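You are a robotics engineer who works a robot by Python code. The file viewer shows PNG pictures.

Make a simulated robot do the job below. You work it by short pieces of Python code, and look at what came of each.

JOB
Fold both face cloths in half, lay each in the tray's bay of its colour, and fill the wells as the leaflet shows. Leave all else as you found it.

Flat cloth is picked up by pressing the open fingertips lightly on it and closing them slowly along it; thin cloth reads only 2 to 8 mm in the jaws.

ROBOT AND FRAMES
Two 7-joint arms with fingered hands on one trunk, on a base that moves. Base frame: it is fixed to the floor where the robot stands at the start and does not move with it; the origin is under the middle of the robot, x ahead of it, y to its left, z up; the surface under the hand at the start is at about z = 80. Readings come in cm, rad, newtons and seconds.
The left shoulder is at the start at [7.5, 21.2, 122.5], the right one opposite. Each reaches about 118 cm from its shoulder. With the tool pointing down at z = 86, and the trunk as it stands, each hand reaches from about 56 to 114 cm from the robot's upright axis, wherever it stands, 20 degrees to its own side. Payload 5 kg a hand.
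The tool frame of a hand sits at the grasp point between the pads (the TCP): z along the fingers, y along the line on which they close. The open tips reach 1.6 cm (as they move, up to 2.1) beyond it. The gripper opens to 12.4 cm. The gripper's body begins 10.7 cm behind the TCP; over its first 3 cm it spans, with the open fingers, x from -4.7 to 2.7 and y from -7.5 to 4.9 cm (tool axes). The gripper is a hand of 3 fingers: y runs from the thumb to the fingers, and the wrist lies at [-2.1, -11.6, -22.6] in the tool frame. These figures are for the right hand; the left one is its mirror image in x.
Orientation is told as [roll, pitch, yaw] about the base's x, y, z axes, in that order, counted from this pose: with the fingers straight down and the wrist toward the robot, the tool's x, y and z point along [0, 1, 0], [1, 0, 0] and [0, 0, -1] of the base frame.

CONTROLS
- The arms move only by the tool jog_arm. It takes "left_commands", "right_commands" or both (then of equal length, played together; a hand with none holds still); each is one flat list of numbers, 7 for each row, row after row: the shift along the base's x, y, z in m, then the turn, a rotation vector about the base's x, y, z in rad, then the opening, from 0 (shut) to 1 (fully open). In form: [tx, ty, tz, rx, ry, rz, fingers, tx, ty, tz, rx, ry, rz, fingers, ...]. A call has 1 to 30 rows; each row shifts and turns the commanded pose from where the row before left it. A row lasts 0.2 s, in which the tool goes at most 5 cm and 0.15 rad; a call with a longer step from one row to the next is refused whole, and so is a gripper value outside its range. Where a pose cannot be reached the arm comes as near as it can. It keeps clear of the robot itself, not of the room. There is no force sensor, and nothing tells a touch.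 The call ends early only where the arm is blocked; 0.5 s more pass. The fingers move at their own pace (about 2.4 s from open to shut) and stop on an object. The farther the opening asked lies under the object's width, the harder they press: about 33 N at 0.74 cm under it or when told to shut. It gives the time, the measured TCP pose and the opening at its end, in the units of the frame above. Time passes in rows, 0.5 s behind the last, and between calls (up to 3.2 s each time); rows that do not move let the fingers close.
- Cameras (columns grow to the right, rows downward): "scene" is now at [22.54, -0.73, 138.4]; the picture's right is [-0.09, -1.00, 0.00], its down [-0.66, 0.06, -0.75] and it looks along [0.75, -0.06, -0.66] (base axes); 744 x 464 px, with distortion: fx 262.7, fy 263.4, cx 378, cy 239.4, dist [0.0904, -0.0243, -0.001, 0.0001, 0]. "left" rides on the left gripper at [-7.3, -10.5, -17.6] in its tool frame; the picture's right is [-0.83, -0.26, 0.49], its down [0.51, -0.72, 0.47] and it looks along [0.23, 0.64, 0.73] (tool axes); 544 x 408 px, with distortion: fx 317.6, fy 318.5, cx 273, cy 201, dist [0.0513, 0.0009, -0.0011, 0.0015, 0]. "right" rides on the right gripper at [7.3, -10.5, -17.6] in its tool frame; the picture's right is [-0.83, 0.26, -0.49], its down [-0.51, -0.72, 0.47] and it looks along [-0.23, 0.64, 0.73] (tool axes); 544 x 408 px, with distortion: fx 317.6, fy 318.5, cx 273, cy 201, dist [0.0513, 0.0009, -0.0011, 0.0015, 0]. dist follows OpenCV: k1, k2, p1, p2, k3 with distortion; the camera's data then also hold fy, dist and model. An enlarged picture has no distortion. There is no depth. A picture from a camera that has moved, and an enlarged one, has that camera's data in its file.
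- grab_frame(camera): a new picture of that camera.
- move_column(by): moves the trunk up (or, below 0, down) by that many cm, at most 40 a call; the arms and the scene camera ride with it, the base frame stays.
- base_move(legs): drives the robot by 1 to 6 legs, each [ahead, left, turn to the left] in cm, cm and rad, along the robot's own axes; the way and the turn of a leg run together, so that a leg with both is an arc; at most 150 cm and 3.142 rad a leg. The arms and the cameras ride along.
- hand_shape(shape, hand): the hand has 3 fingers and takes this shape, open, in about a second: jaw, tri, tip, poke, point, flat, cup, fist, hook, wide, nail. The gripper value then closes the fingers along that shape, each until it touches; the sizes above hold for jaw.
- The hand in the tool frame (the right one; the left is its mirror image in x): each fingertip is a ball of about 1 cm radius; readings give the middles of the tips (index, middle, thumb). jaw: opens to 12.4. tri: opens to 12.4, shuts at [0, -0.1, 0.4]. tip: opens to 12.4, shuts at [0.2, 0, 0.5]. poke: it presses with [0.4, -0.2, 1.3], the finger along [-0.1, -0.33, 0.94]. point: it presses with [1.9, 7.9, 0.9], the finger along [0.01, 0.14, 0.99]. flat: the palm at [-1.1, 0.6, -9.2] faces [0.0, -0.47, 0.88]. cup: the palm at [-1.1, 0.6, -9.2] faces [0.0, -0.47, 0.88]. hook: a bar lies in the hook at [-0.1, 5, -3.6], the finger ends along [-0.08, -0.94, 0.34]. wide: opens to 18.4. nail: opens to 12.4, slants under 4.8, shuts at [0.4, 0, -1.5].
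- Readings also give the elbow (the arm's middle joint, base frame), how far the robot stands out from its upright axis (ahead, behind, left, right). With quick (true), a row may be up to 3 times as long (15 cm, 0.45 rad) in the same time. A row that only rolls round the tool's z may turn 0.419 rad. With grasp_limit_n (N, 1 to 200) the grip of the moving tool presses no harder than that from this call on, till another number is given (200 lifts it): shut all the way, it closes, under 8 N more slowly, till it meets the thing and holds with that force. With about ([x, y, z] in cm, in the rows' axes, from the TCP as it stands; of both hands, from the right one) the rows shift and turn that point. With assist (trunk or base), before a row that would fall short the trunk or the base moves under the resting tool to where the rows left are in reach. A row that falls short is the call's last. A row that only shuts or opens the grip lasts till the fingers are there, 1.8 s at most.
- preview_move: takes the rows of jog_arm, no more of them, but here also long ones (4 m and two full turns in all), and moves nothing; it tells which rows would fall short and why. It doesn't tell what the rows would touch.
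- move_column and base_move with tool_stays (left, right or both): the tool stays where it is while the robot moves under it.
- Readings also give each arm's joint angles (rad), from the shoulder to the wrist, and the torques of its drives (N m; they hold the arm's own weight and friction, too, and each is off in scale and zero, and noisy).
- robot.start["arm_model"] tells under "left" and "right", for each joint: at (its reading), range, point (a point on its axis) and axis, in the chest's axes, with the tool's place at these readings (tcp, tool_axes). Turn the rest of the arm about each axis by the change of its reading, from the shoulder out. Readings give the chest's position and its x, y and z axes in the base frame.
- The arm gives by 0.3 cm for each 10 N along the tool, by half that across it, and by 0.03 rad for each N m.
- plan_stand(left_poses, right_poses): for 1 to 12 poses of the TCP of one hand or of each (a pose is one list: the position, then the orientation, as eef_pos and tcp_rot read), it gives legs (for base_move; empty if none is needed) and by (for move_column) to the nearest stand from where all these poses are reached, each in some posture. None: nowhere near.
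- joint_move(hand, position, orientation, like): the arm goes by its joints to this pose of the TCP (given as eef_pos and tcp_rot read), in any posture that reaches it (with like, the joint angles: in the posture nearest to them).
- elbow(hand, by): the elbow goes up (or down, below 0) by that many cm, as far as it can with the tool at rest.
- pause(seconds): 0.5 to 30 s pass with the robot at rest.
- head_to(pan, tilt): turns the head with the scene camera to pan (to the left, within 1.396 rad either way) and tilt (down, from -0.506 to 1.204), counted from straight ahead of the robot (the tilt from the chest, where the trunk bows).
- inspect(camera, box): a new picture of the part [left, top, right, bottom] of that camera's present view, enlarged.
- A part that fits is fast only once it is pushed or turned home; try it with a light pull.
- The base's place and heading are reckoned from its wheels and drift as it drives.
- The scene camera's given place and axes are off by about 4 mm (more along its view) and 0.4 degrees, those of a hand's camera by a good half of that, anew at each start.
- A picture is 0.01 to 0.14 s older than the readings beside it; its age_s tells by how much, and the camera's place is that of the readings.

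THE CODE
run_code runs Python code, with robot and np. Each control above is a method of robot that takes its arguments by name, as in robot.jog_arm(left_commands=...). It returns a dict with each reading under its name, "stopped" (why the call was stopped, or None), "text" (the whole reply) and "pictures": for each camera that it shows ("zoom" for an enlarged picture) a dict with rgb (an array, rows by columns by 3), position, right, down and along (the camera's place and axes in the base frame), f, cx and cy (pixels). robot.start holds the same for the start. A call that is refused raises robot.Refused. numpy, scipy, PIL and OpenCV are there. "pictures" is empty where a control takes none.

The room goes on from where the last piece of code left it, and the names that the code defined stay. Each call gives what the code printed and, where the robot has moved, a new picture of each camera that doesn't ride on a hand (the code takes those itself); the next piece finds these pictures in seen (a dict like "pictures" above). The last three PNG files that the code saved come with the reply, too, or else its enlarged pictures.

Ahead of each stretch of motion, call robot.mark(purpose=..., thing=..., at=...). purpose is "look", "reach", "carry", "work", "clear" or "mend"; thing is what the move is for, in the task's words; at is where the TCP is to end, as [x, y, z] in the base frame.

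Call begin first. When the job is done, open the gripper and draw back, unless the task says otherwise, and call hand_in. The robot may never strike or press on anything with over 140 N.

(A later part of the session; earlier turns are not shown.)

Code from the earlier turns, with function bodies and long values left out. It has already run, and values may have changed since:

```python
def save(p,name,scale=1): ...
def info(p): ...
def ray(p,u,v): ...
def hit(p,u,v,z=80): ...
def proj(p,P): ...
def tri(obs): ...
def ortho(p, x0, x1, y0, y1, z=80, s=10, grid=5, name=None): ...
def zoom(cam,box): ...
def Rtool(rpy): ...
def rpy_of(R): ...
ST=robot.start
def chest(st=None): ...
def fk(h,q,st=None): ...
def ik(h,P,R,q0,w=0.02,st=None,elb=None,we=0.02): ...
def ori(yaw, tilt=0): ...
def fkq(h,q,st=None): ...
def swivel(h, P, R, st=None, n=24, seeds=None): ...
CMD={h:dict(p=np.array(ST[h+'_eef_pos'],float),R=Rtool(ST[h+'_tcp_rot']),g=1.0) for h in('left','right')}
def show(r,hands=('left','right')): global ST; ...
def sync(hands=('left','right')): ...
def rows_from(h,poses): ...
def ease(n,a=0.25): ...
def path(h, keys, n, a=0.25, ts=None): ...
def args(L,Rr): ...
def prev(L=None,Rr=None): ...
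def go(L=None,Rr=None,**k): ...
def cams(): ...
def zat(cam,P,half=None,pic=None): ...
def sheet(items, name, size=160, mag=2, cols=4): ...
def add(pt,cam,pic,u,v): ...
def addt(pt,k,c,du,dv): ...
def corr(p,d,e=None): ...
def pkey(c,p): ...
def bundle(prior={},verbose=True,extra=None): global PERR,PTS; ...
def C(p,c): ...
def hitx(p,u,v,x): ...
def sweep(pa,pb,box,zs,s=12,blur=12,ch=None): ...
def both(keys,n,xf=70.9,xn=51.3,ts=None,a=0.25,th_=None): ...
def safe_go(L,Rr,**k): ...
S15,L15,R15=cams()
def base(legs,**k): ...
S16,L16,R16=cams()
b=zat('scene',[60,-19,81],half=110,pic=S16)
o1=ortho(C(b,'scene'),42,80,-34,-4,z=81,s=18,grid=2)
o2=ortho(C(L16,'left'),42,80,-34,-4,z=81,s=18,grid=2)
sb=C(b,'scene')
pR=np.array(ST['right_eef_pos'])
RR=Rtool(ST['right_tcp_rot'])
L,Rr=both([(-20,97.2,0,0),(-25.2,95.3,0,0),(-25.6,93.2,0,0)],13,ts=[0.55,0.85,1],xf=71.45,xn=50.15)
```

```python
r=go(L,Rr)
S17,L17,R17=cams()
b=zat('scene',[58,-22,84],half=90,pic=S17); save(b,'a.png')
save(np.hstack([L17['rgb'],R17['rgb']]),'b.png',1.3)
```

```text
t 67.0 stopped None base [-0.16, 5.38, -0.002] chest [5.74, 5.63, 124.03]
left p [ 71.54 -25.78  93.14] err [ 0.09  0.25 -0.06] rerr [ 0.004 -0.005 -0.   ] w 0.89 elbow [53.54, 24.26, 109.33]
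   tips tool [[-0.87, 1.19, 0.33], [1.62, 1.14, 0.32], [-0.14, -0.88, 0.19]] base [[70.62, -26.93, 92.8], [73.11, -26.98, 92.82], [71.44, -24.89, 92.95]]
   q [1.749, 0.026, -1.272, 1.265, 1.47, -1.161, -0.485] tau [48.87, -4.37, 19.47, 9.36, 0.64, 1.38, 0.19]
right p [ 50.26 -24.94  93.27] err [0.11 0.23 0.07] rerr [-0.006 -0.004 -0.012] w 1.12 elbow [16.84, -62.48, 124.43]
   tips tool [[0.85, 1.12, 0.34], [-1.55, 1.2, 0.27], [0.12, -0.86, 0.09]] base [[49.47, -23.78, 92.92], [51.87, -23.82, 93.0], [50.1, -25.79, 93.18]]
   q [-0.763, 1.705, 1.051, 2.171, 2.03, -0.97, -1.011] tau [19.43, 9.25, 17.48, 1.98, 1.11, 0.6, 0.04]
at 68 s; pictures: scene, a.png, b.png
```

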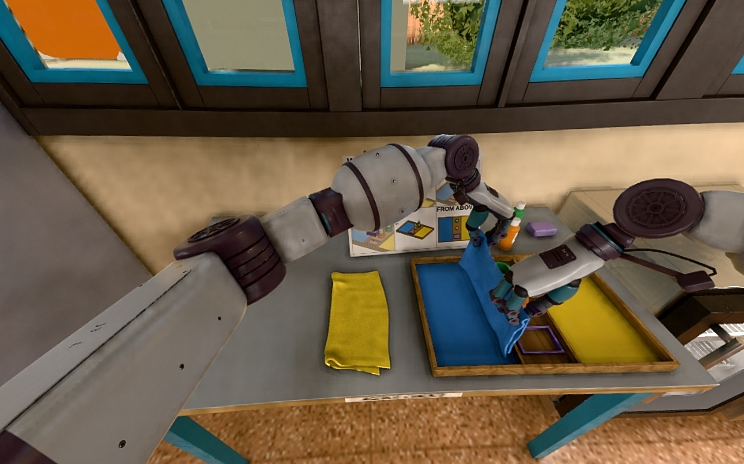

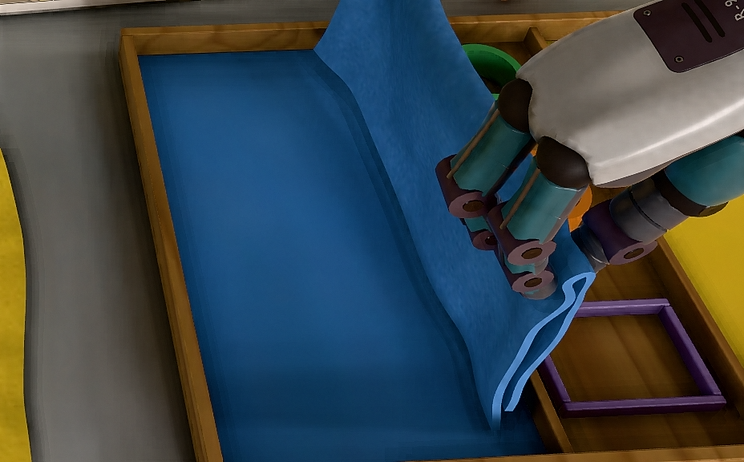

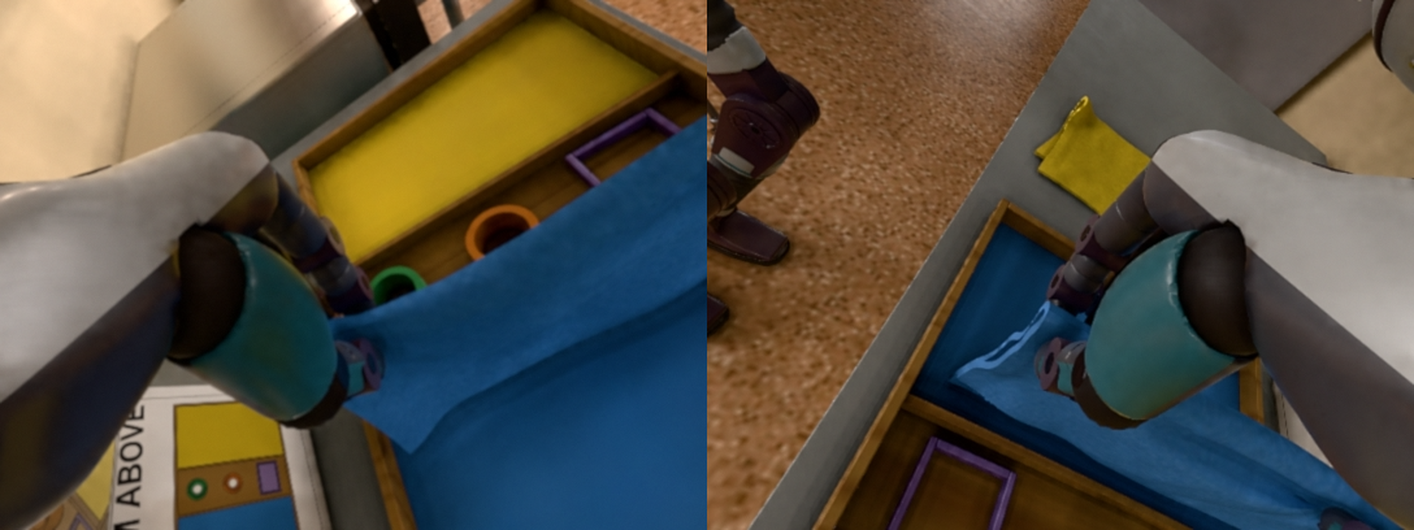

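```python
L,Rr=both([(-24.3,91.2,-0.06,0),(-20.5,87.6,-0.25,0),(-16.6,84.8,-0.42,0),(-14.9,84.1,-0.46,0)],14,ts=[0.18,0.55,0.87,1],xf=71.35,xn=50.05)
r=safe_go(L,Rr)
S18,L18,R18=cams()
b=zat('scene',[58,-19,82],half=90,pic=S18); save(b,'a.png')
save(np.hstack([L18['rgb'],R18['rgb']]),'b.png',1.3)
o1=ortho(C(b,'scene'),42,80,-34,-4,z=81.5,s=18,grid=2); o2=ortho(C(L18,'left'),42,80,-34,-4,z=81.5,s=18,grid=2);o3=ortho(C(R18,'right'),42,80,-34,-4,z=81.5,s=18,grid=2)
save(np.hstack([o1,o2,o3]),'o.png')
```

```text
t 70.9 stopped None base [-0.16, 5.38, -0.002] chest [5.74, 5.65, 124.06]
left p [ 71.42 -15.13  84.04] err [ 0.07  0.2  -0.06] rerr [ 0.004 -0.002 -0.002] w 0.91 elbow [45.06, 38.71, 95.47]
   tips tool [[-0.92, 1.29, 0.51], [1.62, 1.14, 0.32], [-0.15, -0.82, 0.08]] base [[70.45, -16.48, 84.13], [72.99, -16.35, 84.29], [71.3, -14.42, 83.6]]
   q [1.384, 0.314, -1.066, 1.445, 1.705, -0.892, -0.948] tau [45.26, -2.43, 17.55, 15.9, 1.21, 1.2, 0.25]
right p [ 50.12 -13.95  84.08] err [ 0.07  0.52 -0.02] rerr [-0.006 -0.012 -0.011] w 1.09 elbow [37.96, -52.12, 128.65]
   tips tool [[0.84, 1.14, 0.27], [-1.61, 1.12, 0.28], [0.04, -1.02, 0.23]] base [[49.35, -13.02, 83.3], [51.79, -13.15, 83.38], [50.03, -14.96, 84.33]]
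   q [-0.836, 2.22, 0.927, 2.253, 1.412, -0.949, -0.213] tau [29.41, 2.75, 15.08, 2.29, 0.37, 0.59, -0.02]
at 71 s; pictures: scene, a.png, b.png, o.png
```

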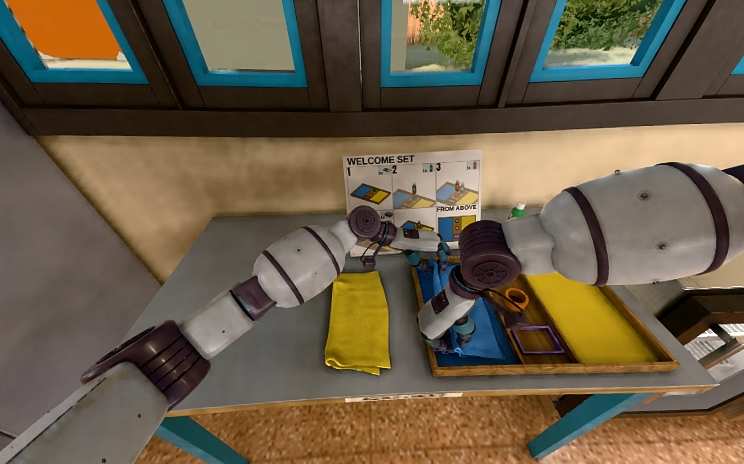

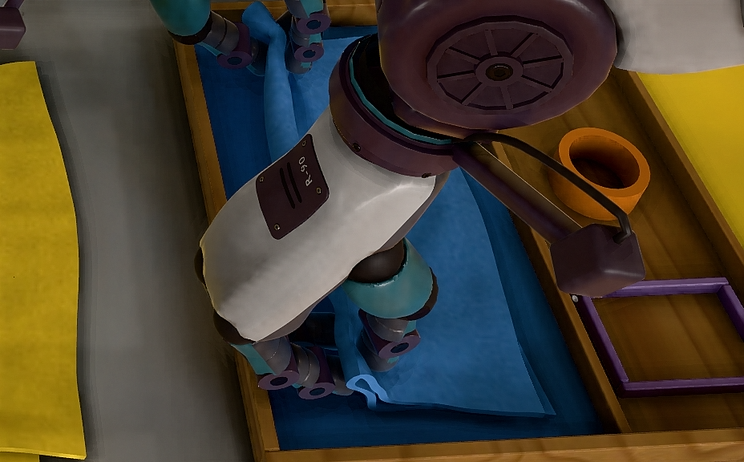

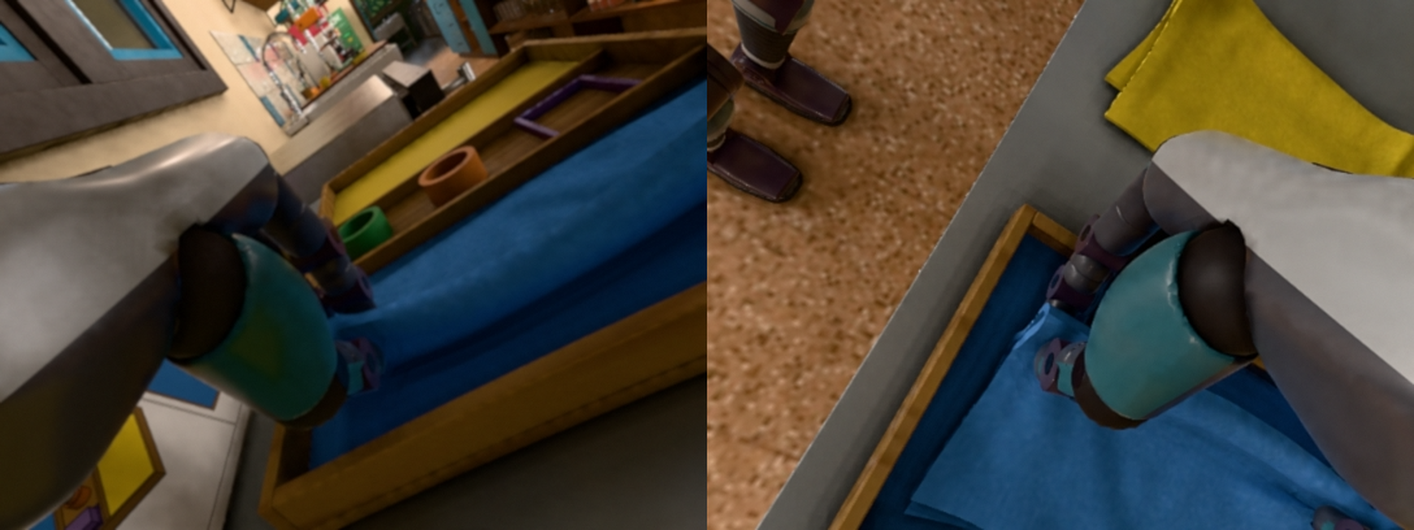

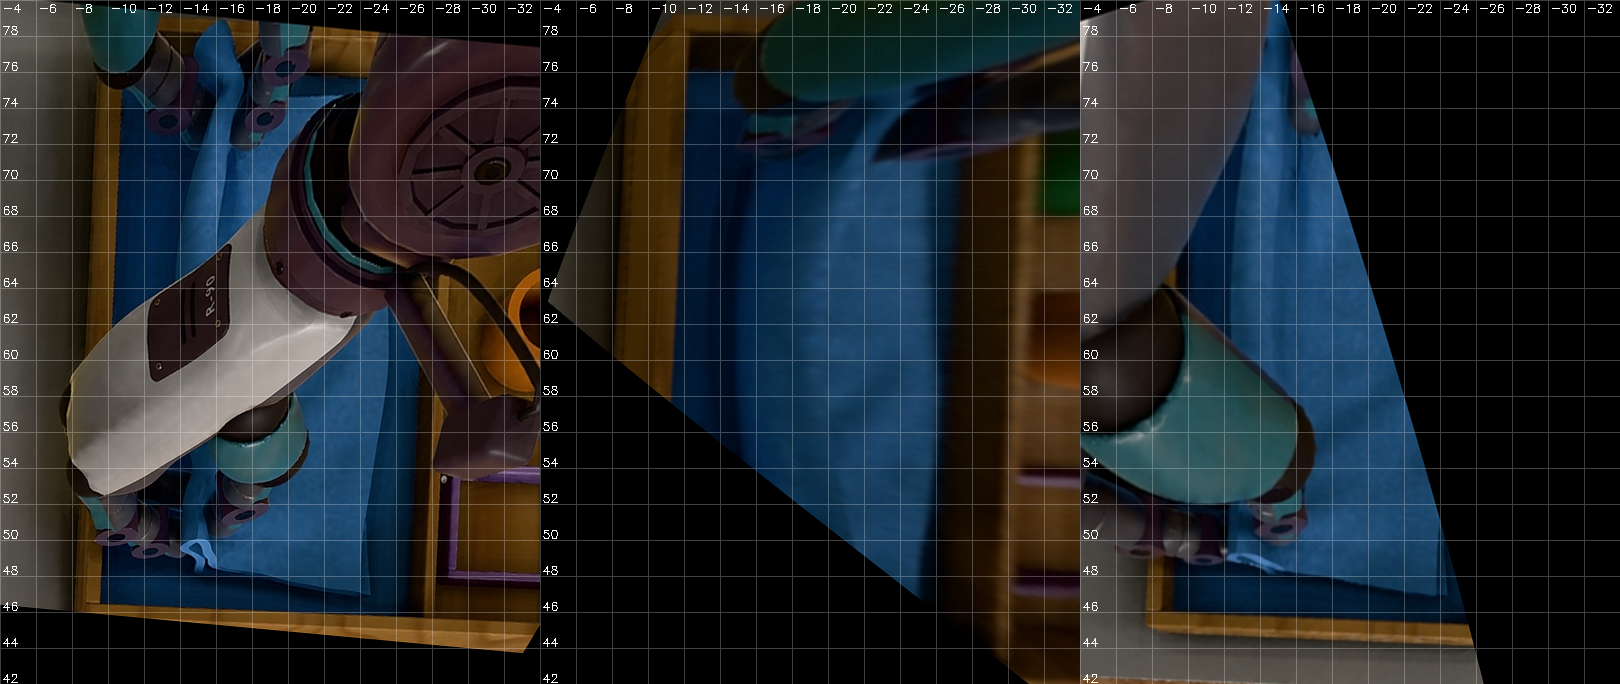

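```python
Y18=zat('scene',[61,7,81],half=85,pic=S18); Y18n=zat('scene',[49,9,81],half=32,pic=S18)
robot.mark(purpose="clear",thing="blue face cloth",at=[71.3,-6,90])
kw=dict(xf=71.35,xn=50.05)
L1_,R1_=both([(-14.9,84.4,-0.46,0.1)],1,a=0,**kw)
L1_.append((L1_[0][0],L1_[0][1],0.18)); R1_.append((R1_[0][0],R1_[0][1],0.18))
save_={h:dict(CMD[h]) for h in CMD}
for h,ps in(('left',L1_),('right',R1_)): CMD[h]=dict(p=np.array(ps[-1][0]),R=ps[-1][1],g=ps[-1][2])
L2_,R2_=both([(-12.3,86.6,-0.44,0.18),(-6,90,-0.25,0.22),(4,90.5,0,0.3)],13,ts=[0.25,0.6,1],**kw)
CMD.update(save_)
r=safe_go(L1_+L2_,R1_+R2_)
S19,L19,R19=cams()
b=zat('scene',[60,-19,82],half=90,pic=S19); save(b,'a.png')
save(np.hstack([L19['rgb'],R19['rgb']]),'b.png',1.3)
o1=ortho(C(b,'scene'),42,80,-34,-4,z=81.5,s=18,grid=2); o2=ortho(C(L19,'left'),42,80,-34,-4,z=81.5,s=18,grid=2)
o3=ortho(C(Y18,'scene'),42,80,-8,22,z=81,s=18,grid=2)
save(np.hstack([o1,o2,o3]),'o.png')
```

```text
t 74.7 stopped None base [-0.16, 5.38, -0.002] chest [5.89, 5.48, 123.84]
left p [71.5   3.84 90.36] err [ 0.15  0.27 -0.14] rerr [ 0.008 -0.    -0.004] w 3.45 elbow [46.81, 49.14, 106.27]
   tips tool [[-0.89, 2.77, 0.44], [1.58, 2.87, 0.5], [-0.04, -2.86, 0.34]] base [[70.49, 1.12, 89.9], [72.95, 0.91, 89.84], [71.59, 6.7, 90.04]]
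   q [1.623, 0.562, -1.161, 1.639, 1.599, -1.239, -0.675] tau [46.02, 3.07, 20.1, 9.03, 0.82, 0.82, 0.47]
right p [49.95  4.83 90.36] err [-0.1   0.4  -0.14] rerr [-0.005 -0.002 -0.012] w 3.45 elbow [42.72, -48.0, 127.07]
   tips tool [[0.92, 2.85, 0.5], [-1.62, 2.85, 0.5], [0.05, -2.92, 0.37]] base [[49.18, 7.72, 89.84], [51.72, 7.59, 89.85], [49.75, 1.91, 90.0]]
   q [-0.92, 2.339, 1.134, 2.26, 1.525, -0.614, -0.117] tau [32.67, 0.78, 15.85, 2.6, 0.37, 1.27, 0.05]
at 75 s; pictures: scene, a.png, b.png, o.png
```

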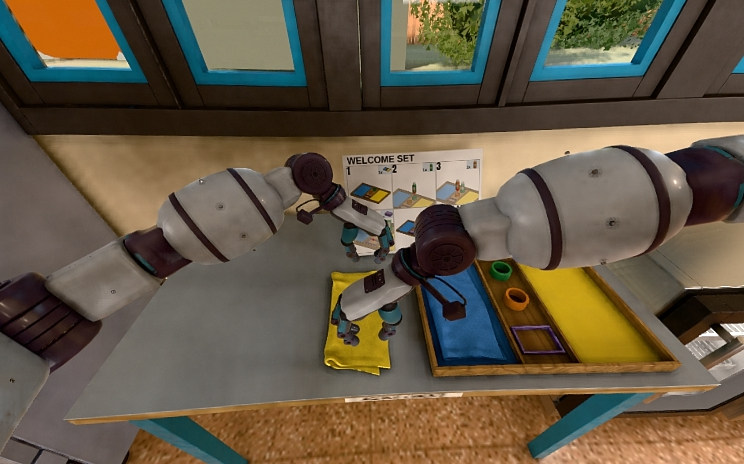

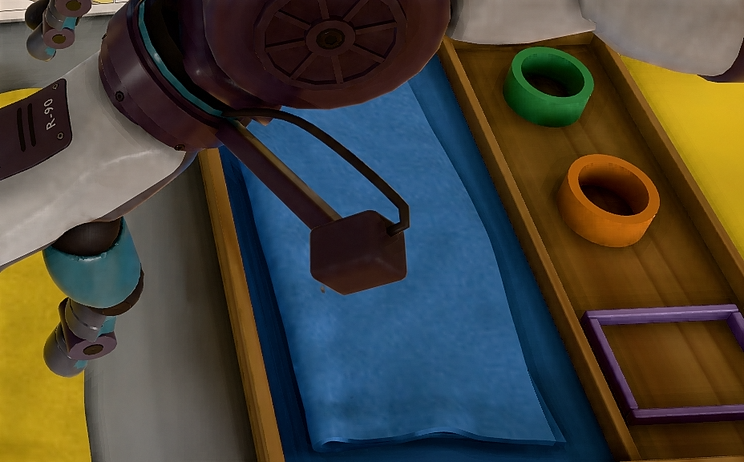

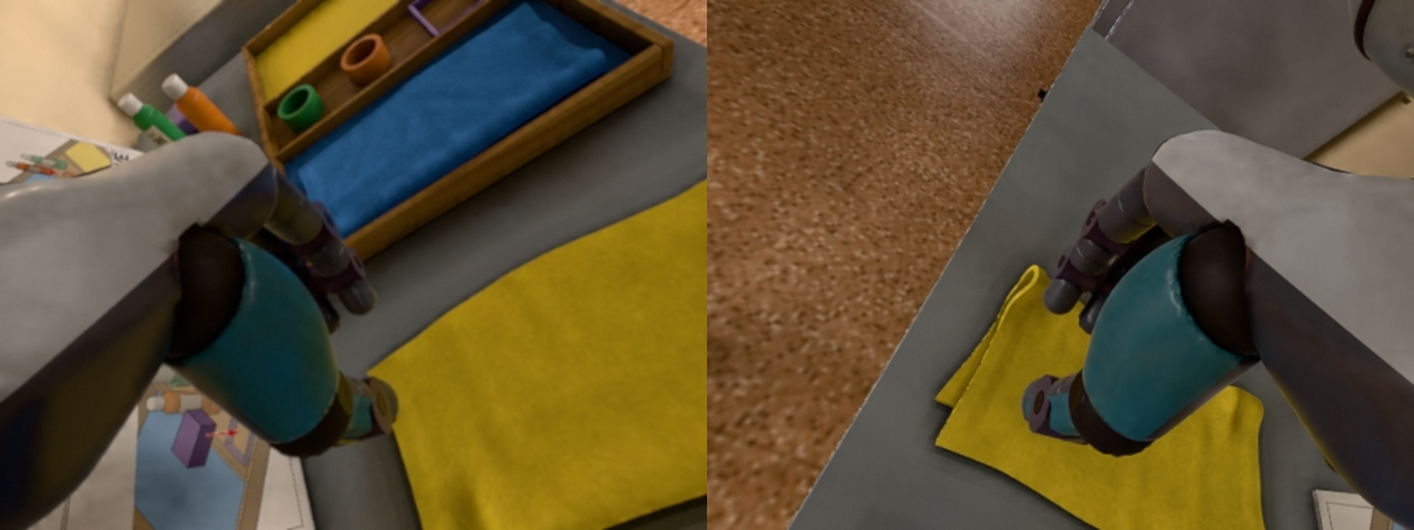

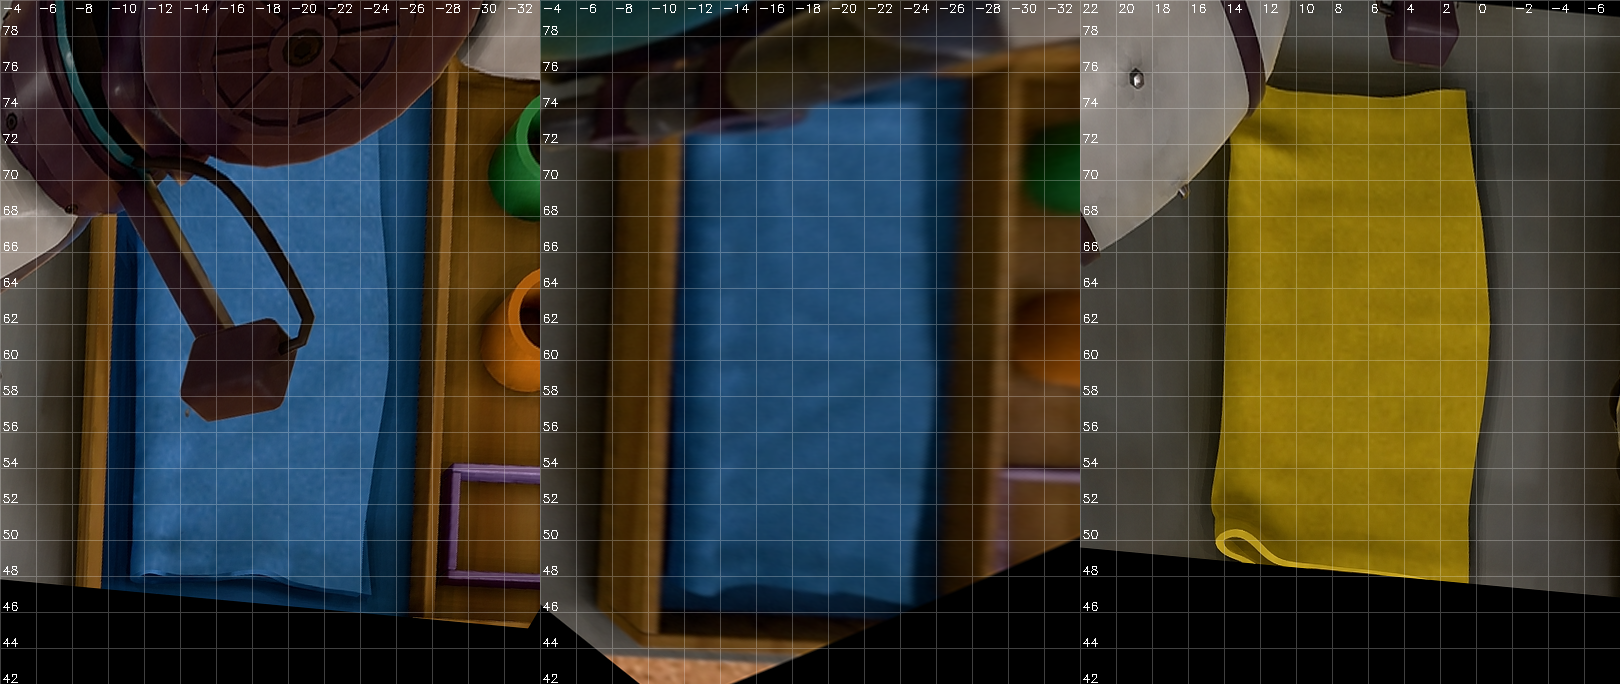

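```python
save(Y18n,'a.png')
c=zat('right',[50,11,81],half=60,pic=R19); d=zat('left',[68,10,81],half=136,pic=L19)
save(np.hstack([c['rgb'],d['rgb']]),'b.png',1.4)
o1=ortho(C(S16,'scene'),42,80,-6,20,z=81,s=18,grid=2); o2=ortho(C(L19,'left'),42,80,-6,20,z=81,s=18,grid=2);o3=ortho(C(R19,'right'),42,80,-6,20,z=81,s=18,grid=2)
save(np.hstack([o1,o2,o3]),'o.png')
```

```text
at 75 s; pictures: a.png, b.png, o.png
```

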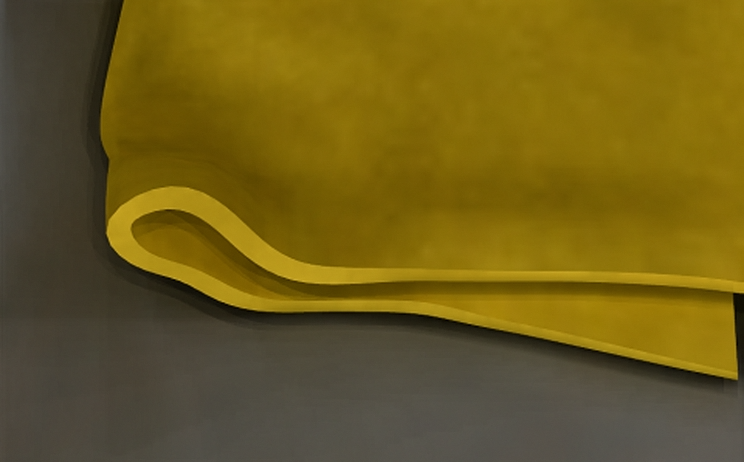

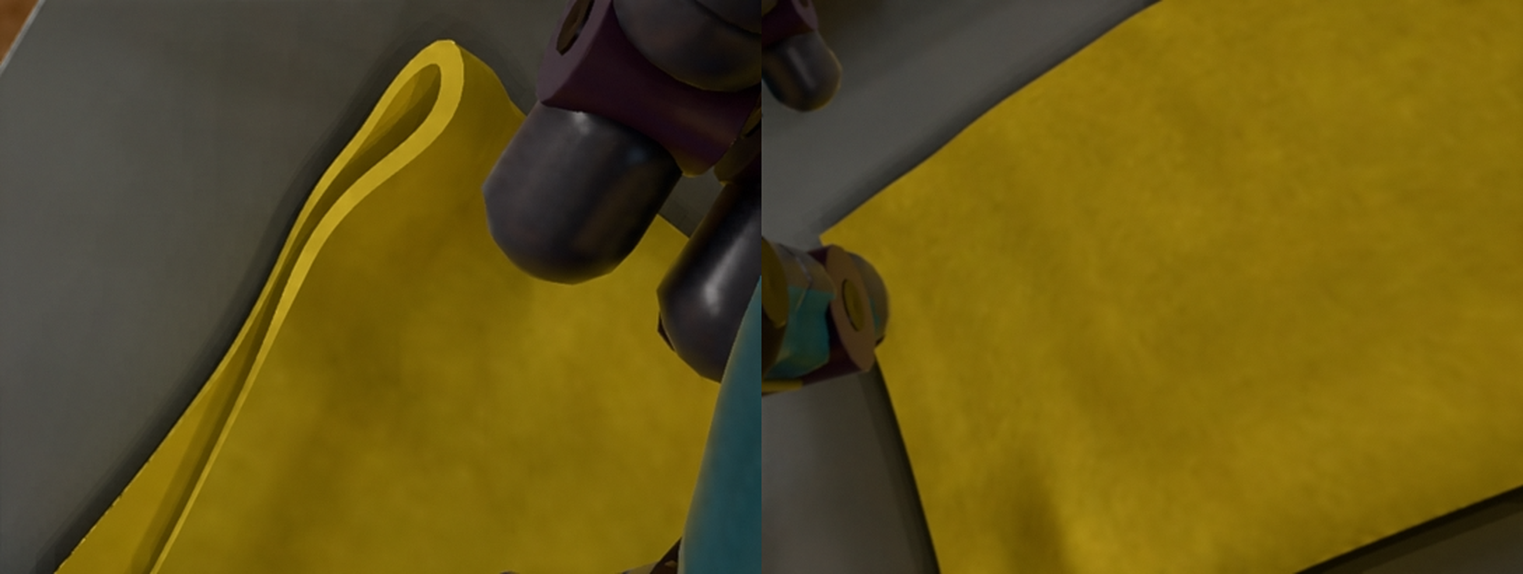

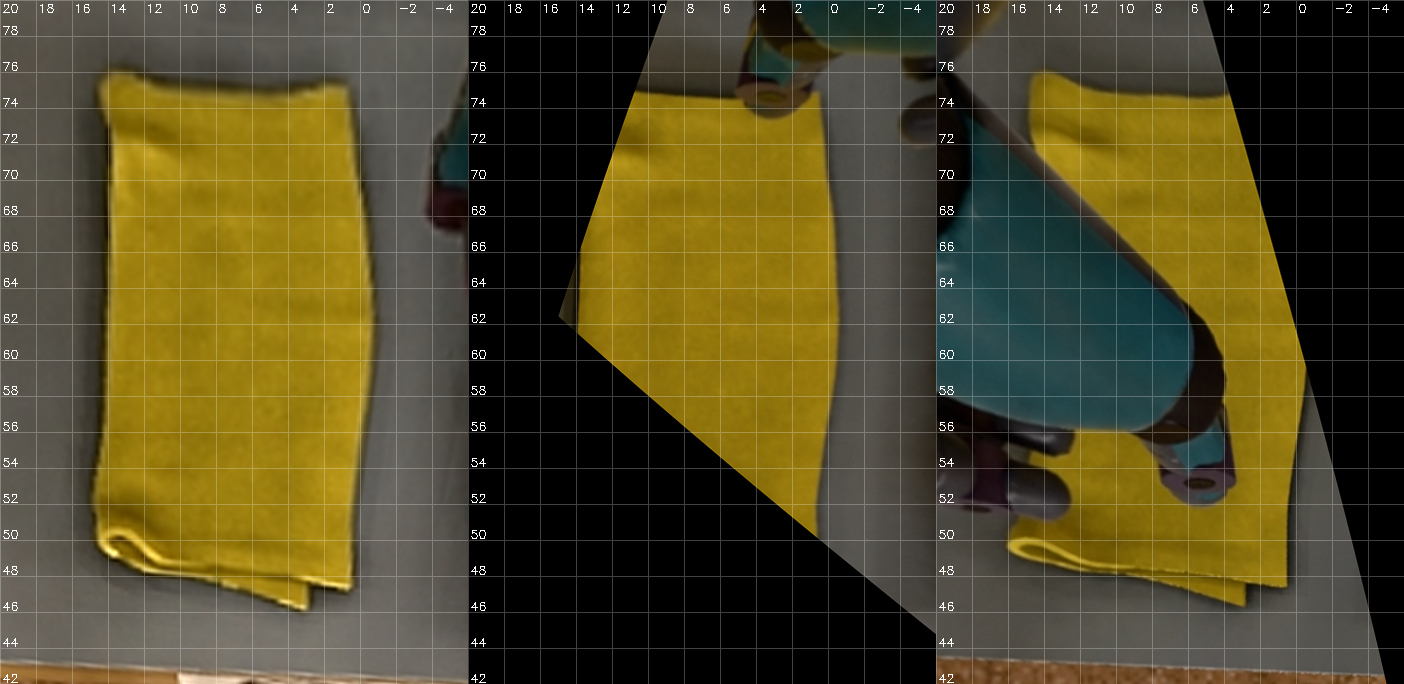

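```python
robot.mark(purpose="reach",thing="folded yellow face cloth",at=[71.9,12.3,81.9])
CMD['left']['p']=CMD['left']['p']+[0.05,0.22,-0.08]; CMD['right']['p']=CMD['right']['p']+[0,0.32,-0.06]
ty=-0.03
OL=ori(-np.pi/2+ty,-0.055); OR=ori(np.pi/2+ty+0.01,-0.04)
L=path('left',[([71.9,11.8,87],OL,0.31),([71.9,12.35,84.5],OL,0.31),([71.9,12.35,81.85],OL,0.31)],12,ts=[0.45,0.68,1])
Rr=path('right',[([51.5,12.4,87],OR,0.31),([51.5,12.95,84.5],OR,0.31),([51.5,12.95,81.85],OR,0.31)],12,ts=[0.45,0.68,1])
r=safe_go(L,Rr)
if r:
    S20,L20,R20=cams()
    a=zat('scene',[50,11,82],half=40,pic=S20); save(a,'a.png')
    c=zat('right',[50,12,82],half=80,pic=R20); d=zat('left',[71,12,82],half=80,pic=L20)
    save(np.hstack([d['rgb'],c['rgb']]),'b.png',1.3)
```

```text
t 77.6 stopped None base [-0.16, 5.38, -0.002] chest [5.71, 5.5, 124.15]
left p [71.93 12.42 81.88] err [0.03 0.07 0.03] rerr [ 0.002 -0.002  0.006] w 3.67 elbow [41.45, 54.4, 103.28]
   tips tool [[-0.9, 2.98, 0.48], [1.5, 2.81, 0.5], [0.07, -2.92, 0.39]] base [[70.96, 9.44, 81.55], [73.36, 9.55, 81.54], [72.07, 15.31, 81.34]]
   q [1.477, 0.686, -1.133, 1.593, 1.66, -1.147, -0.899] tau [40.67, 8.22, 17.68, 9.55, 0.76, 0.67, 0.3]
right p [51.41 13.01 81.89] err [-0.09  0.06  0.04] rerr [-0.008 -0.005 -0.012] w 3.7 elbow [49.11, -39.49, 119.92]
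   tips tool [[0.86, 2.94, 0.51], [-1.56, 2.92, 0.57], [-0.07, -3.0, 0.46]] base [[50.65, 15.95, 81.23], [53.06, 15.85, 81.19], [51.39, 9.99, 81.57]]
   q [-1.129, 2.564, 1.192, 2.094, 1.299, -0.648, 0.037] tau [34.45, -0.51, 16.22, 3.31, 0.26, 0.94, 0.13]
at 78 s; pictures: scene, a.png, b.png
```

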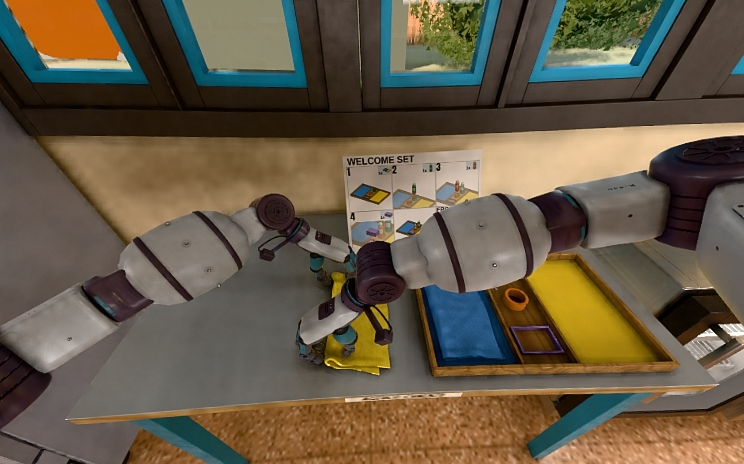

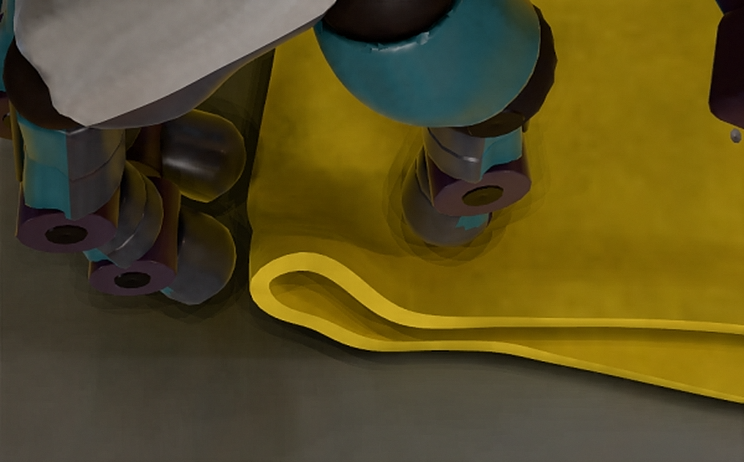

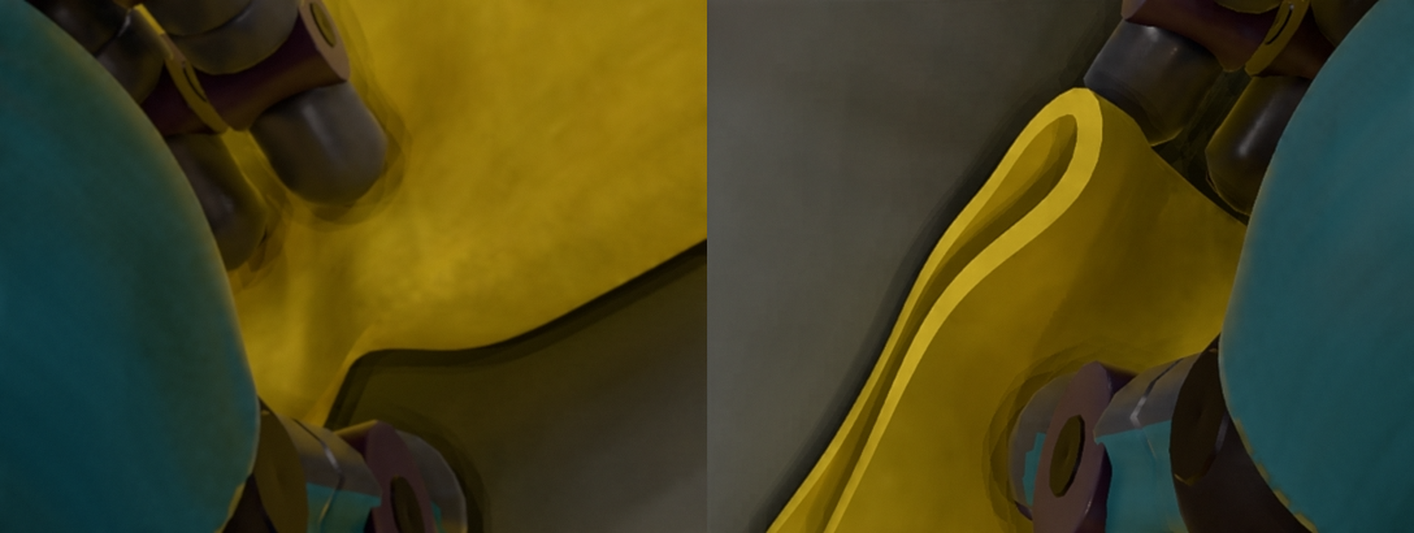

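```python
n=8
gs=np.linspace(0.31,0,n+1)[1:]; fr=np.minimum(1,(0.31-gs)/0.27)
L=[([71.9,12.35-1.7*f,81.85+0.05*f],ori(-np.pi/2+ty,-0.055+0.1*f),g) for g,f in zip(gs,fr)]
Rr=[([51.5,12.95-1.7*f,81.85+0.05*f],ori(np.pi/2+ty+0.01,-0.04+0.12*f),g) for g,f in zip(gs,fr)]
L+=[L[-1]]*2; Rr+=[Rr[-1]]*2
r=go(L,Rr,grasp_limit_n=15)
S21,L21,R21=cams()
a=zat('scene',[50,11,82],half=40,pic=S21); save(a,'a.png')
c=zat('right',[50,12,82],half=100,pic=R21); d=zat('left',[71,11,82],half=100,pic=L21)
save(np.hstack([d['rgb'],c['rgb']]),'b.png',1.3)
```

```text
t 80.6 stopped None base [-0.16, 5.38, -0.002] chest [5.74, 5.57, 124.06]
left p [71.87 10.57 82.02] err [-0.03 -0.08  0.12] rerr [ 0.002 -0.005  0.003] w 0.92 elbow [43.06, 52.45, 103.97]
   tips tool [[-0.89, 1.24, 0.46], [1.6, 1.22, 0.36], [-0.07, -0.79, 0.25]] base [[70.95, 9.38, 81.5], [73.44, 9.32, 81.61], [71.82, 11.37, 81.81]]
   q [1.529, 0.642, -1.185, 1.602, 1.571, -1.189, -0.799] tau [41.85, 5.53, 18.01, 10.35, 0.65, 0.79, 0.16]
right p [51.45 11.2  82.07] err [-0.05 -0.05  0.17] rerr [-0.005 -0.002 -0.009] w 0.95 elbow [47.52, -42.13, 121.83]
   tips tool [[0.78, 1.23, 0.43], [-1.48, 1.03, 0.45], [0.18, -1.02, 0.18]] base [[50.71, 12.48, 81.73], [52.96, 12.22, 81.7], [51.24, 10.2, 81.81]]
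   q [-1.08, 2.492, 1.098, 2.115, 1.356, -0.45, -0.056] tau [33.27, -0.53, 14.38, 2.74, 0.33, 0.95, 0.11]
at 81 s; pictures: scene, a.png, b.png
```

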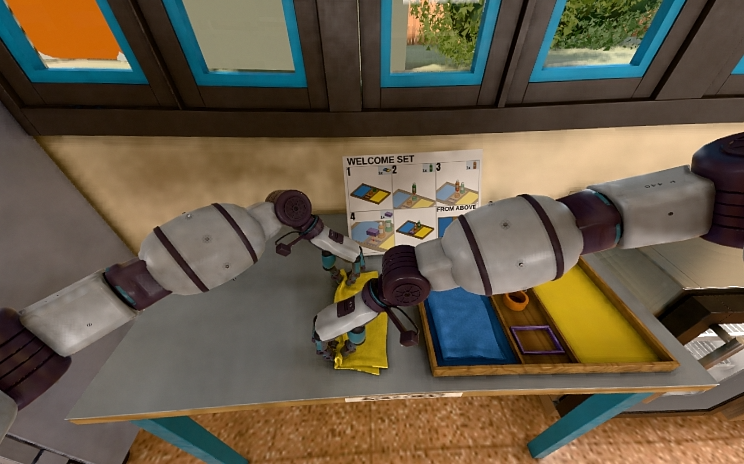

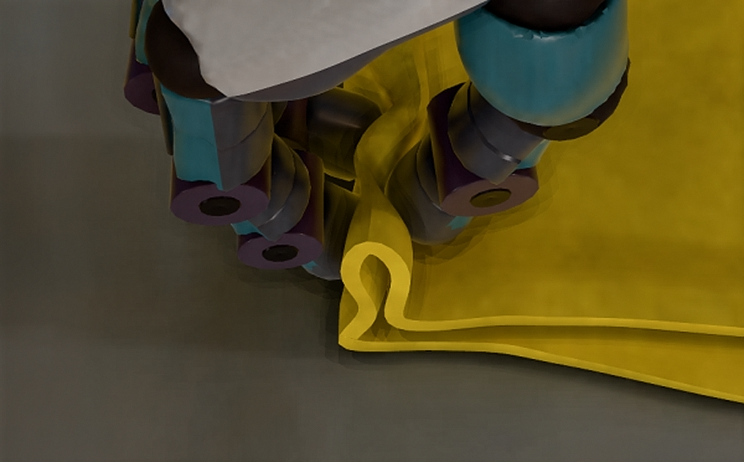

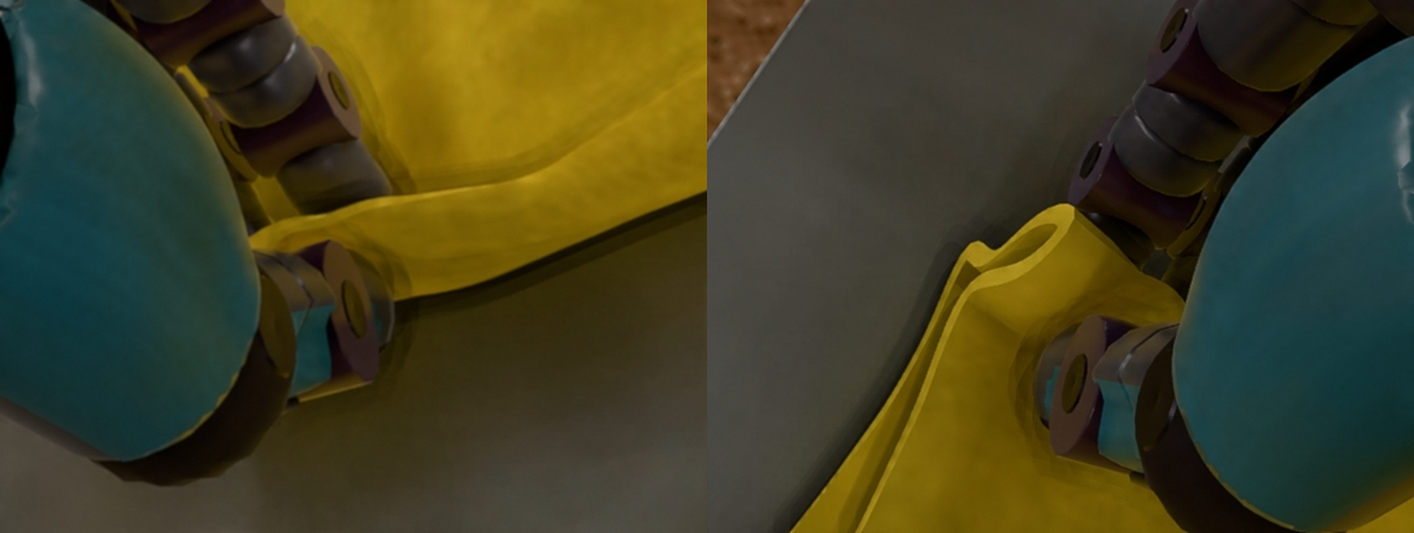

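```python
robot.mark(purpose="carry",thing="yellow face cloth to the yellow bay",at=[70.3,-44,84.1])
L,Rr=both([(10.2,87,0,0),(5.5,95,0,0),(-6,98.5,0,0)],16,ts=[0.27,0.6,1],xf=71.9,xn=51.5)
r=safe_go(L,Rr)
S22,L22,R22=cams()
b=zat('scene',[58,-6,91],half=90,pic=S22); save(b,'a.png')
c=zat('right',[48,-6,91],half=110,pic=R22); d=zat('left',[74,-6,90],half=110,pic=L22)
save(np.hstack([d['rgb'],c['rgb']]),'b.png',1.3)
```

```text
t 84.2 stopped None base [-0.16, 5.38, -0.002] chest [5.77, 5.55, 124.11]
left p [71.92 -6.34 98.45] err [ 0.02  0.07 -0.05] rerr [ 0.001 -0.002 -0.002] w 0.89 elbow [51.46, 41.35, 110.15]
   tips tool [[-0.79, 1.37, 0.38], [1.6, 1.23, 0.32], [-0.07, -0.79, 0.25]] base [[71.07, -7.68, 98.07], [73.47, -7.64, 98.13], [71.88, -5.55, 98.2]]
   q [1.74, 0.382, -1.164, 1.567, 1.587, -1.281, -0.532] tau [48.9, 0.57, 19.37, 8.54, 0.63, 1.2, 0.21]
right p [51.41 -5.66 98.56] err [-0.09 -0.07  0.06] rerr [-0.007 -0.002 -0.009] w 0.58 elbow [33.06, -55.68, 129.17]
   tips tool [[0.78, 1.23, 0.43], [-1.46, 0.94, 0.4], [0.18, -1.02, 0.18]] base [[50.69, -4.4, 98.12], [52.91, -4.8, 98.16], [51.18, -6.67, 98.39]]
   q [-0.817, 2.075, 1.208, 2.267, 1.874, -0.799, -0.485] tau [28.49, 4.16, 15.31, -1.38, 0.82, 0.98, 0.11]
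at 85 s; pictures: scene, a.png, b.png
```

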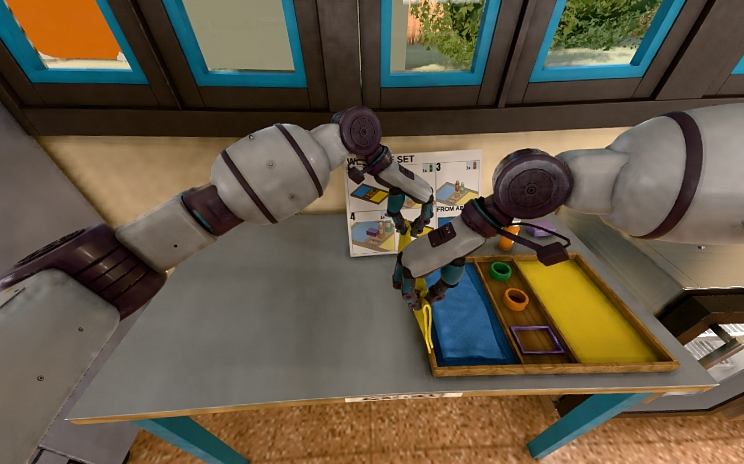

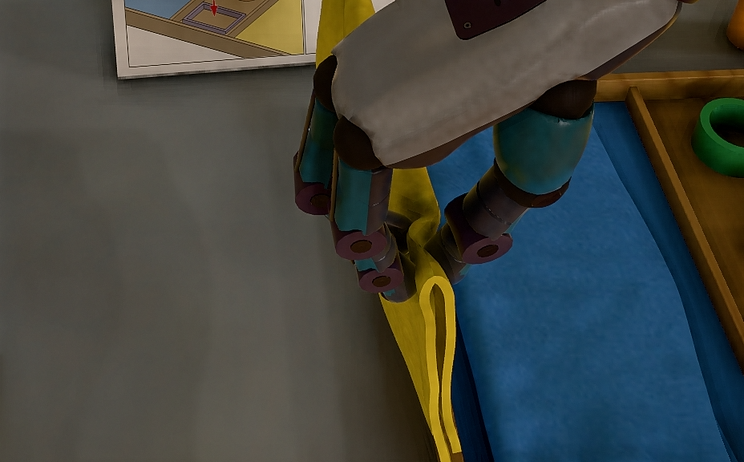

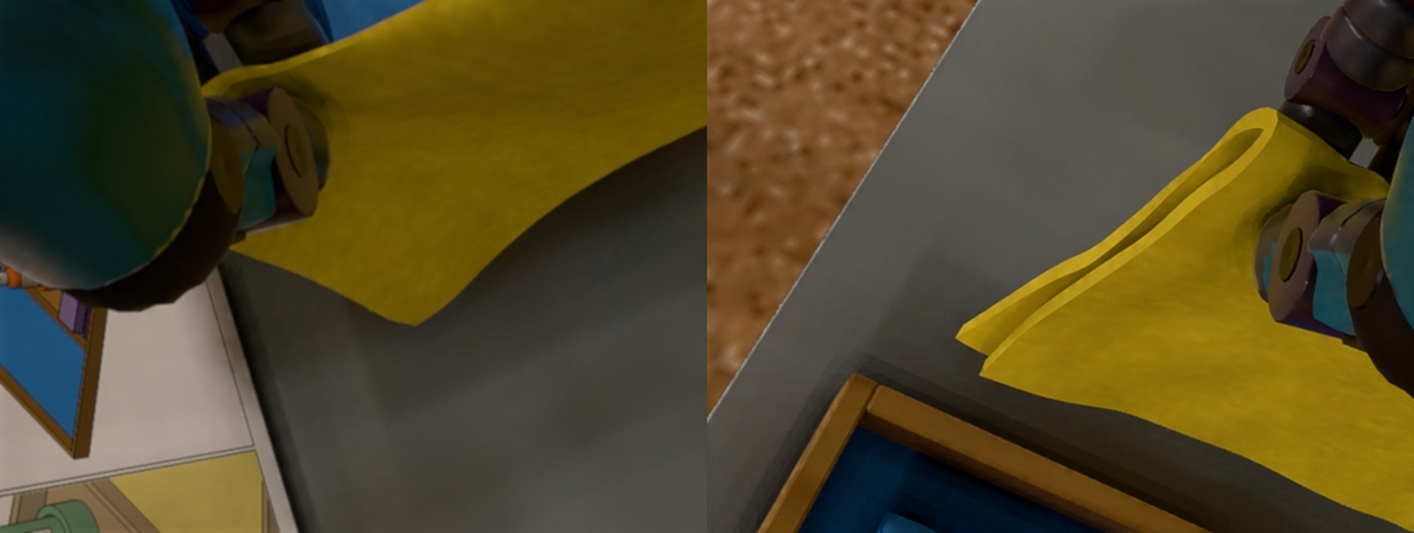

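```python
e=zat('scene',[47.5,-6,87],half=30,pic=S22); save(e,'a.png')
f=zat('scene',[74,-5,88],half=30,pic=S22); save(f,'b.png')
Rc,Ld=c,d
```

```text
at 85 s; pictures: a.png, b.png
```

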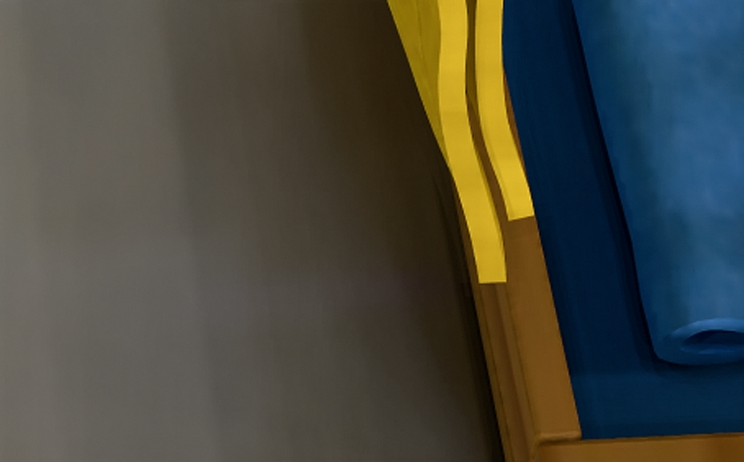

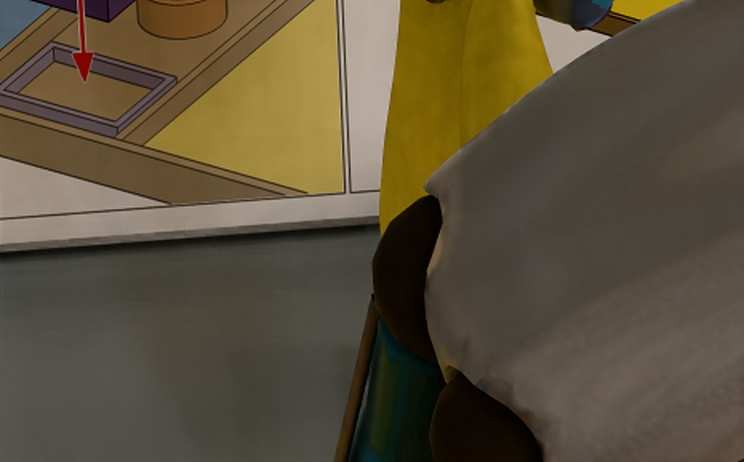

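```python
print('left half',tri([(C(e,'scene'),492,283),(C(Rc,'right'),251/1.3,336/1.3)]))
print('right half',tri([(C(e,'scene'),522,218),(C(Rc,'right'),274/1.3,374/1.3)]))
print('apex',tri([(C(b,'scene'),438,277),(C(Rc,'right'),(1271-707)/1.3,110/1.3)]))
print('far left-half corner on plane y=-4.8'); 
dd=ray(C(Ld,'left'),416/1.3,325/1.3)[0]; o=C(Ld,'left')['position']
for z in(86,87,88): print((o+dd*(z-o[2])/dd[2]).round(1))
s=C(S22,'scene')
print('right side things', hit(s,690,385,80.1), hit(s,697,292,86), hit(s,744,290,86))
g=zoom('scene',[540,170,744,464]); save(g,'a.png')
```

```text
left half (array([46.85449779, -7.27326607, 87.0417972 ]), [0.08908354223621484, 0.08908354223623059])
right half (array([47.78956596, -7.98254332, 87.24303916]), [0.08294875230266216, 0.08294875230268613])
apex (array([ 48.64079129,  -5.59953117, 100.90210927]), [0.07818592336287647, 0.07818592336289565])
far left-half corner on plane y=-4.8
[74.4 -5.4 86. ]
[74.1 -5.1 87. ]
[73.8 -4.7 88. ]
right side things [ 40.25985889 -58.74930005  80.1       ] [ 57.48372627 -73.3160941   86.        ] [ 57.09794726 -84.43192241  86.        ]
at 85 s; pictures: a.png
```

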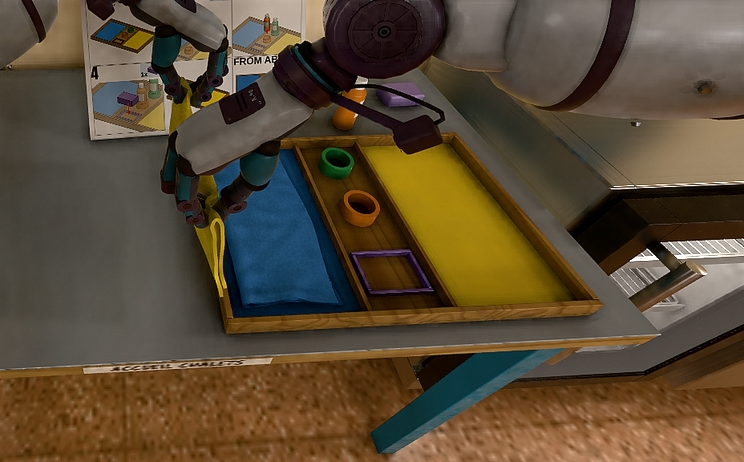

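```python
r=base([[0,-33,0]])
S23,L23,R23=cams()
b=zat('scene',[60,-48,81],half=110,pic=S23); save(b,'a.png')
o1=ortho(C(b,'scene'),42,80,-62,-32,z=81,s=18,grid=2); o2=ortho(C(L23,'left'),42,80,-62,-32,z=81,s=18,grid=2)
save(np.hstack([o1,o2]),'o.png')
```

```text
t 88.8 stopped None base [0.07, -27.32, 0.003] chest [5.56, -27.29, 124.09]
left p [ 71.68 -39.09  98.54] err [ 0.02  0.07 -0.05] rerr [ 0.001 -0.002 -0.002] w 0.89 elbow [50.97, 8.67, 110.1]
   tips tool [[-0.79, 1.37, 0.38], [1.6, 1.23, 0.32], [-0.07, -0.79, 0.25]] base [[70.83, -40.43, 98.16], [73.23, -40.39, 98.22], [71.64, -38.3, 98.29]]
   q [1.74, 0.382, -1.164, 1.567, 1.587, -1.281, -0.532] tau [48.21, 0.88, 21.33, 7.89, 0.64, 1.17, 0.16]
right p [ 51.28 -38.49  98.42] err [-0.09 -0.07  0.06] rerr [-0.005  0.    -0.009] w 0.58 elbow [33.01, -88.64, 128.79]
   tips tool [[0.78, 1.23, 0.43], [-1.46, 0.94, 0.4], [0.18, -1.02, 0.18]] base [[50.56, -37.23, 97.98], [52.78, -37.62, 98.02], [51.05, -39.5, 98.25]]
   q [-0.817, 2.075, 1.208, 2.267, 1.874, -0.801, -0.485] tau [28.03, 5.59, 16.09, 0.01, 0.69, 1.11, 0.13]
at 91 s; pictures: scene, a.png, o.png
```

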